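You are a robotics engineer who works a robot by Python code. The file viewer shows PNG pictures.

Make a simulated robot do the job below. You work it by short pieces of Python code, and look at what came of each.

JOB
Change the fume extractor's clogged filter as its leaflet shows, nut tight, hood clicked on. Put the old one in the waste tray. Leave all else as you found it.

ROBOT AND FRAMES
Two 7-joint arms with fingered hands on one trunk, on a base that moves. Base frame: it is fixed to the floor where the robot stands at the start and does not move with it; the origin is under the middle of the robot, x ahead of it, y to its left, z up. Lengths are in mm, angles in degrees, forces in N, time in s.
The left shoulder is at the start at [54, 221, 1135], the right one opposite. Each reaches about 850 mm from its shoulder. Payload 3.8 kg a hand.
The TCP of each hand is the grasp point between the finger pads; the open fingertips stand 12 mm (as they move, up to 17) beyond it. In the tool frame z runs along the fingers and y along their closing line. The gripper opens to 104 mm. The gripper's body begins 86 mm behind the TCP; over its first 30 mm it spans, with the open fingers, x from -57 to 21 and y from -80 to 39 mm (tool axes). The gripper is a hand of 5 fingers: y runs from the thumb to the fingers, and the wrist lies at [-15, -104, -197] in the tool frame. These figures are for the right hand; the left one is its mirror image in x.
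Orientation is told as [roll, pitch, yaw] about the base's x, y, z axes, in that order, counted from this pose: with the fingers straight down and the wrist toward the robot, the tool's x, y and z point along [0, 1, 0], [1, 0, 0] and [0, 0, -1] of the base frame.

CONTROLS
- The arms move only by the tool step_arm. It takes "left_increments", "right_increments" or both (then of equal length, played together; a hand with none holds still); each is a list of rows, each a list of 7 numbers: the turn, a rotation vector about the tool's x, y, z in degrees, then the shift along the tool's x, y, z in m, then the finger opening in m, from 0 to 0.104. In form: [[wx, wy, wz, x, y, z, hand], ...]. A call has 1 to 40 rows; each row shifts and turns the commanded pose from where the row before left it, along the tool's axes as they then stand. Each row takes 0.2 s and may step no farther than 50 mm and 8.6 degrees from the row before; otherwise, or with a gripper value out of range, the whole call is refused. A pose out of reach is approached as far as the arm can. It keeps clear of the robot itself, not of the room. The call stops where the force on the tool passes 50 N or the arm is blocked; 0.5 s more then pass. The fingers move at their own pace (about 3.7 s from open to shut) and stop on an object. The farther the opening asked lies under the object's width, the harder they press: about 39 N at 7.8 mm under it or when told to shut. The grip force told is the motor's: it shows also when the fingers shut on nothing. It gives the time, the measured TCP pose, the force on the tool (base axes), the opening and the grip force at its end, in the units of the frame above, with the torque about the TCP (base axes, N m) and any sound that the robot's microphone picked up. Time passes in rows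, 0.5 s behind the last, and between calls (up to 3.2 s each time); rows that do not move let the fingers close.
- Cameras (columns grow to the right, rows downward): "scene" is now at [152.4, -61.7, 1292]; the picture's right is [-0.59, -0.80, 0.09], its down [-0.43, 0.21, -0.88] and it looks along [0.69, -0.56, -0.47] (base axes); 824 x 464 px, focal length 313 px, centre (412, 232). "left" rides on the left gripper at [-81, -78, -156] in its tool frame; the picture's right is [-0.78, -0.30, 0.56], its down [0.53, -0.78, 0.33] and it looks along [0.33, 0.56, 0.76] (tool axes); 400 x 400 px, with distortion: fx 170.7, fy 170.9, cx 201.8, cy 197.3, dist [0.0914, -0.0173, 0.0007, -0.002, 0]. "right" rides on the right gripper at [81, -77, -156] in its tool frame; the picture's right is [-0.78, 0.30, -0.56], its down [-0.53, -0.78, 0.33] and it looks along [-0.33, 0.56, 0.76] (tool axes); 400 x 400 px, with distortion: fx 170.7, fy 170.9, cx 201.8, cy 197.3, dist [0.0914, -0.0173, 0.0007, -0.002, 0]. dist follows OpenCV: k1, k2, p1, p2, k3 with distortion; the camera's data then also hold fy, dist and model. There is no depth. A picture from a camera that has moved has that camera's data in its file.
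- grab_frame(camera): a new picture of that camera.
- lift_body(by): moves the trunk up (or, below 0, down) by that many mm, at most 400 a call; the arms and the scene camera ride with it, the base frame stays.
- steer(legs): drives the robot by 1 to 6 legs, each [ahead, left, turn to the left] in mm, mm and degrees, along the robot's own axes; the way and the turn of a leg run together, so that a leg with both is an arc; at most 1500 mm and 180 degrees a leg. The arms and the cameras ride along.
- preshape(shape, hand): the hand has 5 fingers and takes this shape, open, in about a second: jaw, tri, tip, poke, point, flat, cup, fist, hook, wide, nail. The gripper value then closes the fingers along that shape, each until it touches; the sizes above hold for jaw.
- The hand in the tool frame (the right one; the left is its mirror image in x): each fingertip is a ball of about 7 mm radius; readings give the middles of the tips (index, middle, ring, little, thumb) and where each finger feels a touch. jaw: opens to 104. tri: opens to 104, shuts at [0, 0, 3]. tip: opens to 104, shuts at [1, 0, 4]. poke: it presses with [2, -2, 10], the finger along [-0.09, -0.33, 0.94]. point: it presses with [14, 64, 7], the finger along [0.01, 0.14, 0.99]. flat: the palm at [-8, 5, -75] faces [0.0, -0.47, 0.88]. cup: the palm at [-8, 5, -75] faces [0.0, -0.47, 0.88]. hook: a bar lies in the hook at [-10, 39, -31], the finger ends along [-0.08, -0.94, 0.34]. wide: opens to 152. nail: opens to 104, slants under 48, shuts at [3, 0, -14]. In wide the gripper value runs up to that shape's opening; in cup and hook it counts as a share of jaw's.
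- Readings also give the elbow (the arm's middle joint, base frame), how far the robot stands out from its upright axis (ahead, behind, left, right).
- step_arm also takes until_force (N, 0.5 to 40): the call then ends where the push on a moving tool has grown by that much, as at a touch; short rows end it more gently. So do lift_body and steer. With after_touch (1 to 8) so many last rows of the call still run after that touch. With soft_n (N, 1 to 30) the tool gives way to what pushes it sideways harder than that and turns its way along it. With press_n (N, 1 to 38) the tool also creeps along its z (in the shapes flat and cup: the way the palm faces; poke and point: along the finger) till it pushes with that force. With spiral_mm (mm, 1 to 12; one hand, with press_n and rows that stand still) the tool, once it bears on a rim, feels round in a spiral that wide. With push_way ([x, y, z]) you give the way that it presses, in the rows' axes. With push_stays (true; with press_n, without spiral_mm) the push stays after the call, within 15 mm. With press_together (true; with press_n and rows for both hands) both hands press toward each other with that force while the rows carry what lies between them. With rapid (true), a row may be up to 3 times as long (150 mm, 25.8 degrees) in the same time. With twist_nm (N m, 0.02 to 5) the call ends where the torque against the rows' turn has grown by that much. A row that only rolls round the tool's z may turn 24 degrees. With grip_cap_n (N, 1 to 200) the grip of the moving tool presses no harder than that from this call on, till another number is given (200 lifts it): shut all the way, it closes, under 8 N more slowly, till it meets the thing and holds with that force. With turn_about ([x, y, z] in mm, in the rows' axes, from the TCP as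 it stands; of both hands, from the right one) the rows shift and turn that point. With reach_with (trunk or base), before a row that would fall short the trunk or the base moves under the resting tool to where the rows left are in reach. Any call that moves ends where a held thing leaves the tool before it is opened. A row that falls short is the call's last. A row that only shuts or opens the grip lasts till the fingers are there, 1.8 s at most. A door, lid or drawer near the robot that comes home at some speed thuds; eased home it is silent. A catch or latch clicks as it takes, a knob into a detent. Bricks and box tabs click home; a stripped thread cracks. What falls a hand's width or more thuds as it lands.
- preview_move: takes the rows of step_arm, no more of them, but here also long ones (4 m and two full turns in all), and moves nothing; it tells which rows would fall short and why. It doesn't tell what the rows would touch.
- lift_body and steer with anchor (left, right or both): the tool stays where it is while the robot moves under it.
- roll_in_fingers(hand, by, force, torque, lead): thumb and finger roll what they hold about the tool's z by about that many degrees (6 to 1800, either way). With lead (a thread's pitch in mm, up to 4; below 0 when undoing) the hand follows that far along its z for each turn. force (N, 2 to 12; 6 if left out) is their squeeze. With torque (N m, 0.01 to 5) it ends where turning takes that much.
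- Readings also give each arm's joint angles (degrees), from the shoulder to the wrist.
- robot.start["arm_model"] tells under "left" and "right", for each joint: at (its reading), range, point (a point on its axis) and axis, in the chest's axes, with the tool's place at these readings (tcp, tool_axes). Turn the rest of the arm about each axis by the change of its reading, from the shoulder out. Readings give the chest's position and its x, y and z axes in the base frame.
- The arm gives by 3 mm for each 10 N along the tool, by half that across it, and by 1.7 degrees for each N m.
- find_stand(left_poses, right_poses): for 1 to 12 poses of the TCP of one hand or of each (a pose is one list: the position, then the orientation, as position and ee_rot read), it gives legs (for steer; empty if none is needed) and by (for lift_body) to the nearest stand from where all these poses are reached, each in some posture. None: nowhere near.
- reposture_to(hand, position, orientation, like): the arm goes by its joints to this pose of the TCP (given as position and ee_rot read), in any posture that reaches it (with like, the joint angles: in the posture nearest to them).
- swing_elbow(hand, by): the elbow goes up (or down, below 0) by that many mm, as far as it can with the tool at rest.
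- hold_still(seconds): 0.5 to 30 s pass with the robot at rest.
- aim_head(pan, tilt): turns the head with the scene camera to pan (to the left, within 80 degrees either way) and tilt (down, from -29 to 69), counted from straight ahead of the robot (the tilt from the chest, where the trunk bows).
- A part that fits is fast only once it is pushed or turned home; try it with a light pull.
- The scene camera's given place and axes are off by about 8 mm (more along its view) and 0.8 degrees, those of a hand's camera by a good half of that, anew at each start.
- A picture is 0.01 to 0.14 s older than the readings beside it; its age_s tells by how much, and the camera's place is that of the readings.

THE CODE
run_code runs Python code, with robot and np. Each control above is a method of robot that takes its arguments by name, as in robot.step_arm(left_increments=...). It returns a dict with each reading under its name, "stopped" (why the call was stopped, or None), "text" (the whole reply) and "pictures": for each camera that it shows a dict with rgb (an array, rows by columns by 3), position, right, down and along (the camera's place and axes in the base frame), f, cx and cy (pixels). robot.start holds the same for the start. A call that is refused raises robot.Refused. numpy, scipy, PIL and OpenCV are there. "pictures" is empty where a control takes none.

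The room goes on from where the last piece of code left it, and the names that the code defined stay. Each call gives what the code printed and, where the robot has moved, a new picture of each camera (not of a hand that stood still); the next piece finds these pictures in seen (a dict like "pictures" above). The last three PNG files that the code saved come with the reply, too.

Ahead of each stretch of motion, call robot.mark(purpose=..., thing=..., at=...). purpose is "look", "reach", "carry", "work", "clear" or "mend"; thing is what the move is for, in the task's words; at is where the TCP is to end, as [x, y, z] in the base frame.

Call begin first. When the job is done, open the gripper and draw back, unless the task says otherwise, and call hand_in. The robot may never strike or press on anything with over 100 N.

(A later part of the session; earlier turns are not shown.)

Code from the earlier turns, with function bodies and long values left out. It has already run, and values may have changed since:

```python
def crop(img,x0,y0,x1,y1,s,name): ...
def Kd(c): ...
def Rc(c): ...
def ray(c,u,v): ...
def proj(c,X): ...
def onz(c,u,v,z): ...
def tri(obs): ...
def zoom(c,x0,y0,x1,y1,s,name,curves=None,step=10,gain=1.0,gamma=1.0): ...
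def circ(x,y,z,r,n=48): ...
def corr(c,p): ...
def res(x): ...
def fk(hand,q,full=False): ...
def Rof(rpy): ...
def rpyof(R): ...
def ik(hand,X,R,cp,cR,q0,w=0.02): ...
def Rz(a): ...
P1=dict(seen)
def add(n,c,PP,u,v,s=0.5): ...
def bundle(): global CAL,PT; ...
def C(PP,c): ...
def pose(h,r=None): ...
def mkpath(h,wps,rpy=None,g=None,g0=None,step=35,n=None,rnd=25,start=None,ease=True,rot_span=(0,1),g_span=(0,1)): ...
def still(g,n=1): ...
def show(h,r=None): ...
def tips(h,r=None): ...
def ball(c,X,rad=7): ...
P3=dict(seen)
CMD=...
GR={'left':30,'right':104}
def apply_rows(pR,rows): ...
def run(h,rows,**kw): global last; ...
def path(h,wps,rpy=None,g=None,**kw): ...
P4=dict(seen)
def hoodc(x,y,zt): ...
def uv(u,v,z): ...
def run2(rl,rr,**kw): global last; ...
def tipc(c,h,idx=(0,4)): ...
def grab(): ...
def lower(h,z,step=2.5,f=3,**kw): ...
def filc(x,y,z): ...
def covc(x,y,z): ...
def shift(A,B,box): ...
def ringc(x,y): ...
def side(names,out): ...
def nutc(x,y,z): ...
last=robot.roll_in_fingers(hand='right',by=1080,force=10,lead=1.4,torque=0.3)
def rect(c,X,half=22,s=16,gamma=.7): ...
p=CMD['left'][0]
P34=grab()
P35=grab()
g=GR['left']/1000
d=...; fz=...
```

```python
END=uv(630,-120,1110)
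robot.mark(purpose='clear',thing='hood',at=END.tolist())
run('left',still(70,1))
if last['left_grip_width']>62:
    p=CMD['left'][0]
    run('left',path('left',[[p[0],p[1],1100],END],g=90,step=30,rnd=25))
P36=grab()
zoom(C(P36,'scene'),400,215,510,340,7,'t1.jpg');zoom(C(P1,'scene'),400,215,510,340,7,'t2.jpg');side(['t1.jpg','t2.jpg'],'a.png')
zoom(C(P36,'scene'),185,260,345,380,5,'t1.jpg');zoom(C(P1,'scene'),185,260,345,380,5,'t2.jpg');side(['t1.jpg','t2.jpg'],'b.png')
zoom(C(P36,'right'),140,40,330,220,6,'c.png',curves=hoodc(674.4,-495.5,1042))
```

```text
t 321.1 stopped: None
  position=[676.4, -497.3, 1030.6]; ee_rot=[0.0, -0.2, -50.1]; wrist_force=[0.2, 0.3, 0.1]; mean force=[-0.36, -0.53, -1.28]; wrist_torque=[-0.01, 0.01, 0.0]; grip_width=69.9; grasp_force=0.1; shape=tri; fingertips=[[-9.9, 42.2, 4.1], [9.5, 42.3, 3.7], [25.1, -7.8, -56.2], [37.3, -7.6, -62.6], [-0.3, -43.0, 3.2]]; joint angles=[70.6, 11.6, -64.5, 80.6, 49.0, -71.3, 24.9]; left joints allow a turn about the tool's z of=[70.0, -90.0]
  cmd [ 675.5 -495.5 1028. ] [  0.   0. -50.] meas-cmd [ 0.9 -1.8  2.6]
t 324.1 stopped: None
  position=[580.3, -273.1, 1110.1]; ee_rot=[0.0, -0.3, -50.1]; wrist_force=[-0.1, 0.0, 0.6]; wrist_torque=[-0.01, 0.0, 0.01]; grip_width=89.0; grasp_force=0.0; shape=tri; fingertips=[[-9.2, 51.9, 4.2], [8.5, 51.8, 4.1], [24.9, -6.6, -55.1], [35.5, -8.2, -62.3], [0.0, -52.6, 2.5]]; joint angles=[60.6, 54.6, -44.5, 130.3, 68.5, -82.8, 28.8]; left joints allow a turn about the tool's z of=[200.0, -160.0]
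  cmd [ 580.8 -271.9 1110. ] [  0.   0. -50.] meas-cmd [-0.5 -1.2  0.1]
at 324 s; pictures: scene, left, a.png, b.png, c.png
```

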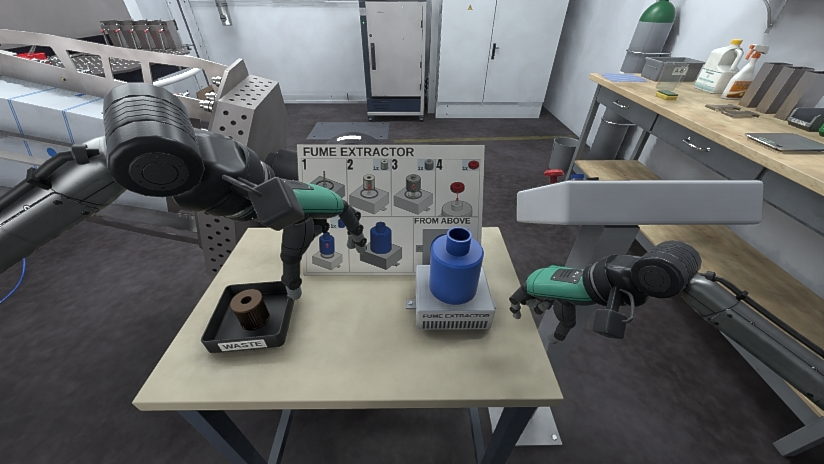

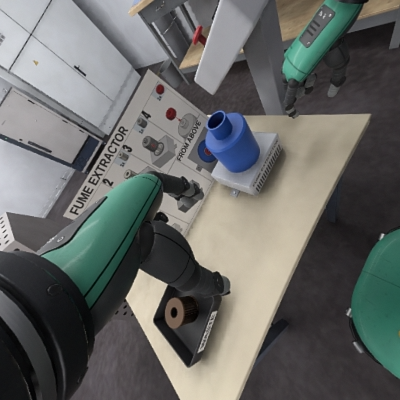

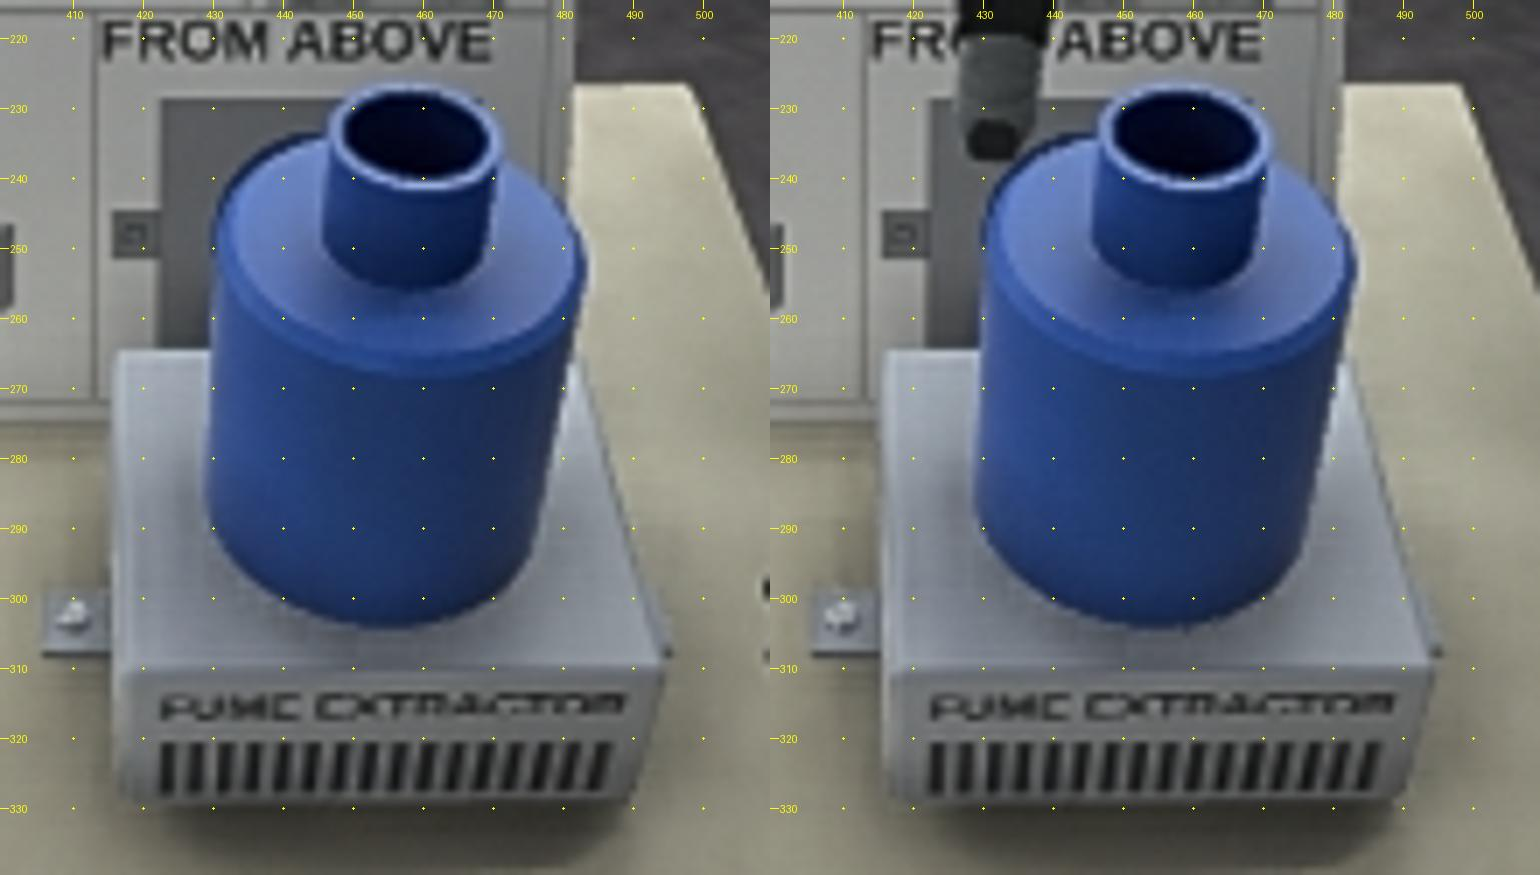

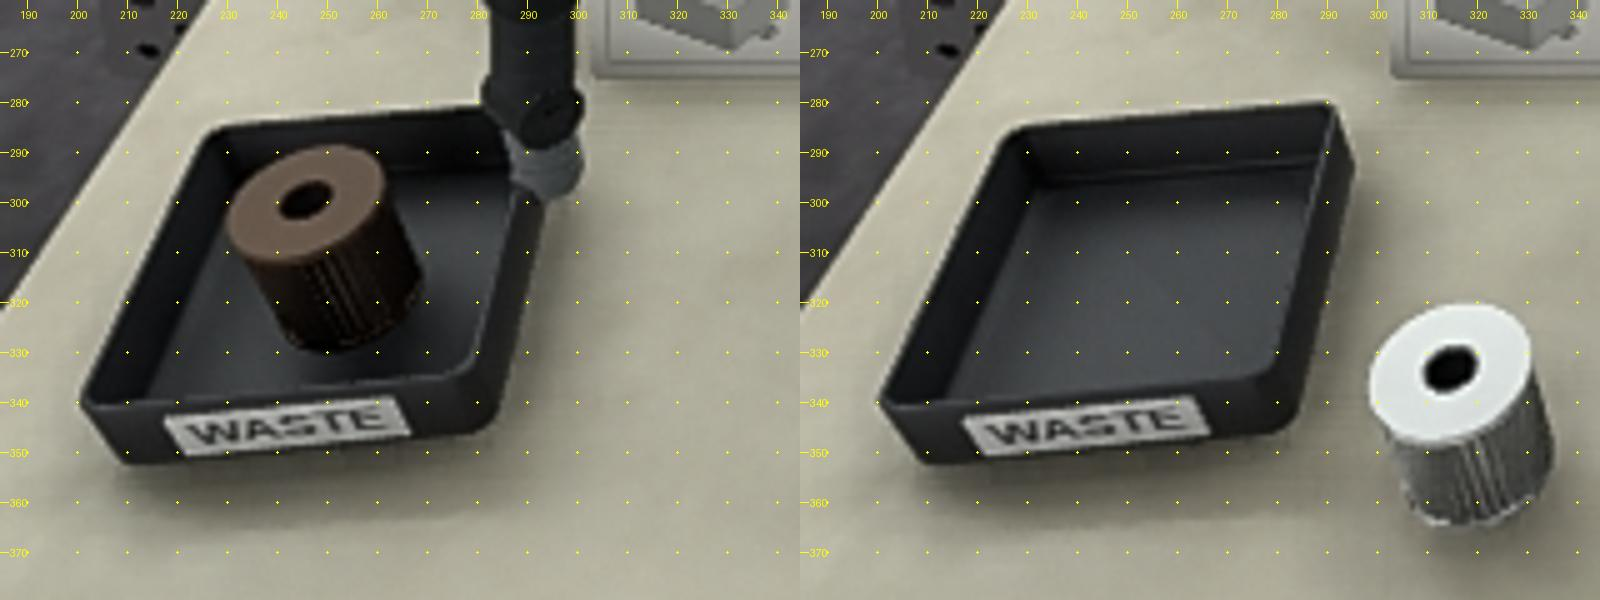

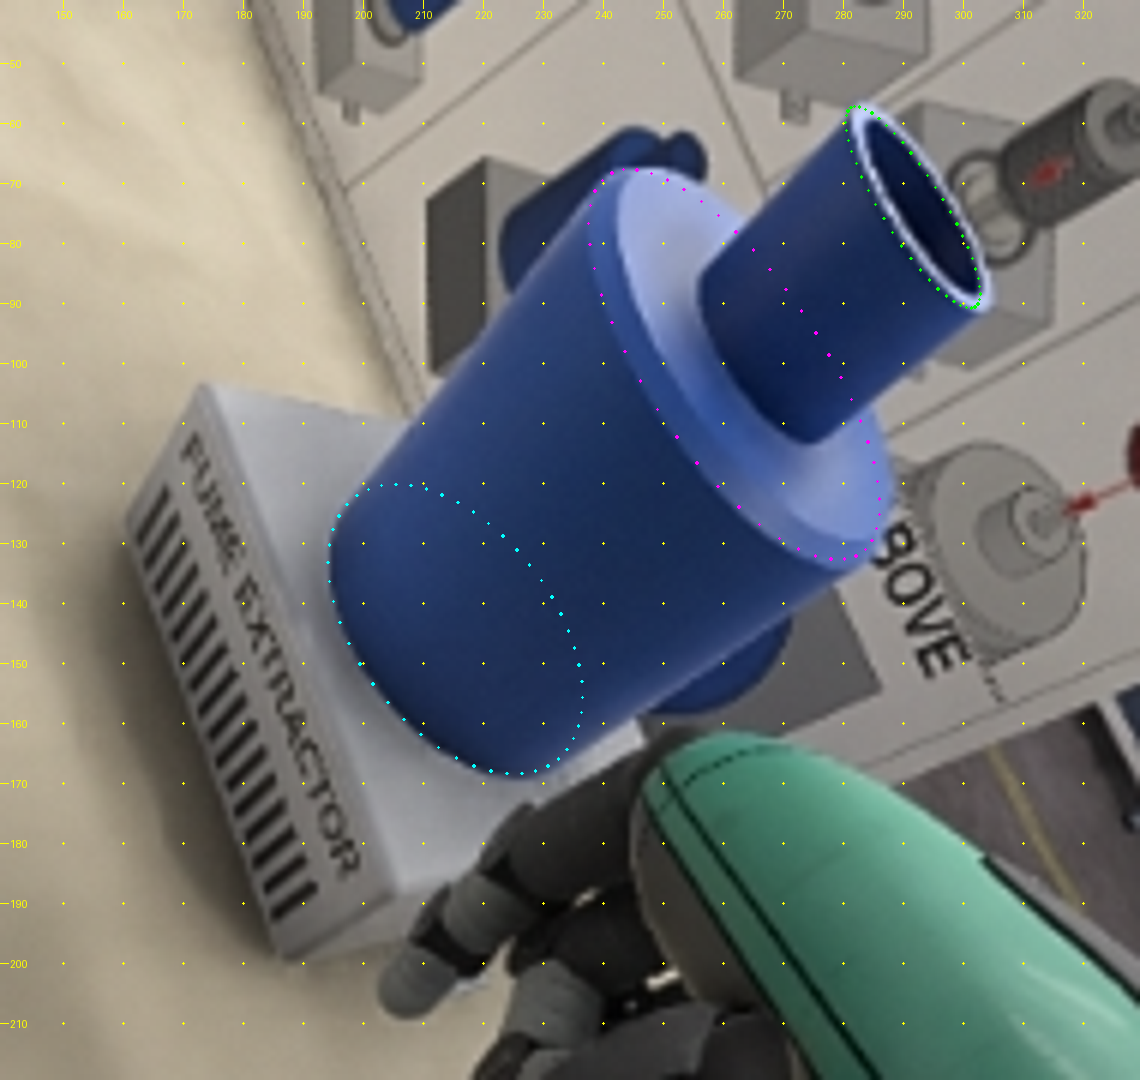

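```python
E2=uv(590,-480,1050)
rows=path('right',[E2],[0,0,15],g=80,step=25)
pv=robot.preview_move(right_increments=rows)['text'];print(pv)
if 'every row is in reach' in pv:
    robot.mark(purpose='clear',thing='fume extractor',at=E2.tolist())
    run('right',rows)
```

```text
every row is in reach
right fingertips at the last pose, as now bent (base frame): [[483.0, -601.0, 1047.0], [452.0, -619.0, 1099.0], [452.0, -636.0, 1107.0], [453.0, -647.0, 1113.0], [420.0, -618.0, 1048.0]]
t 326.1 stopped: None
  position=[451.9, -609.5, 1049.7]; ee_rot=[0.1, 0.0, 15.2]; wrist_force=[-0.6, -0.3, 0.4]; wrist_torque=[0.02, 0.02, 0.0]; grip_width=80.5; grasp_force=0.1; shape=tip; fingertips=[[-0.2, 46.4, 3.7], [-8.9, -3.9, -48.4], [-25.5, -7.4, -55.8], [-36.6, -9.1, -61.6], [-0.4, -47.8, 3.2]]; joint angles=[-9.2, 66.5, 18.2, 138.8, 71.2, -74.0, 10.8]; right joints allow a turn about the tool's z of=[20.0, -200.0]
  cmd [ 453.2 -610.9 1050. ] [ 0.  0. 15.] meas-cmd [-1.3  1.4 -0.3]
at 326 s; pictures: scene, right
```

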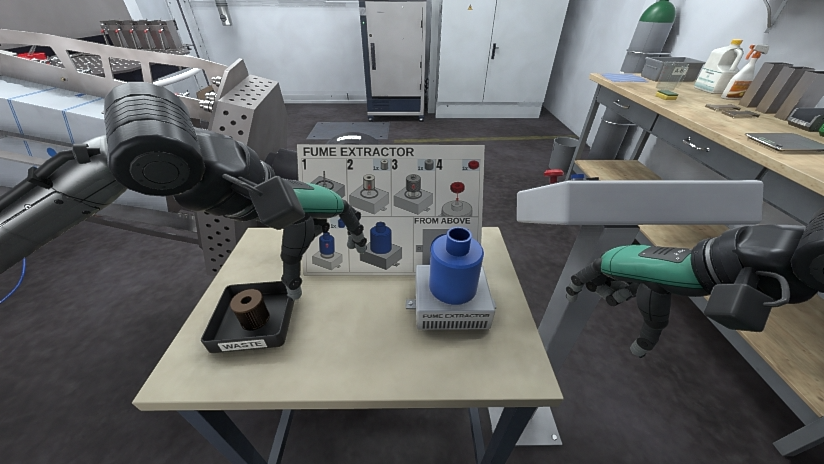

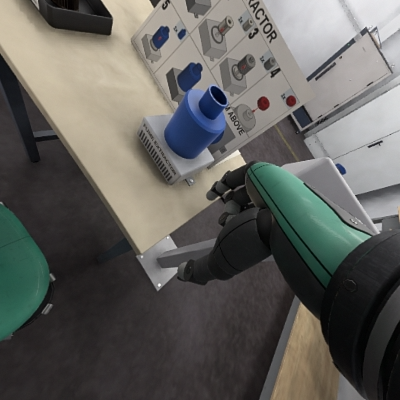

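Request:
hand_in()

```text
Handed in.
```

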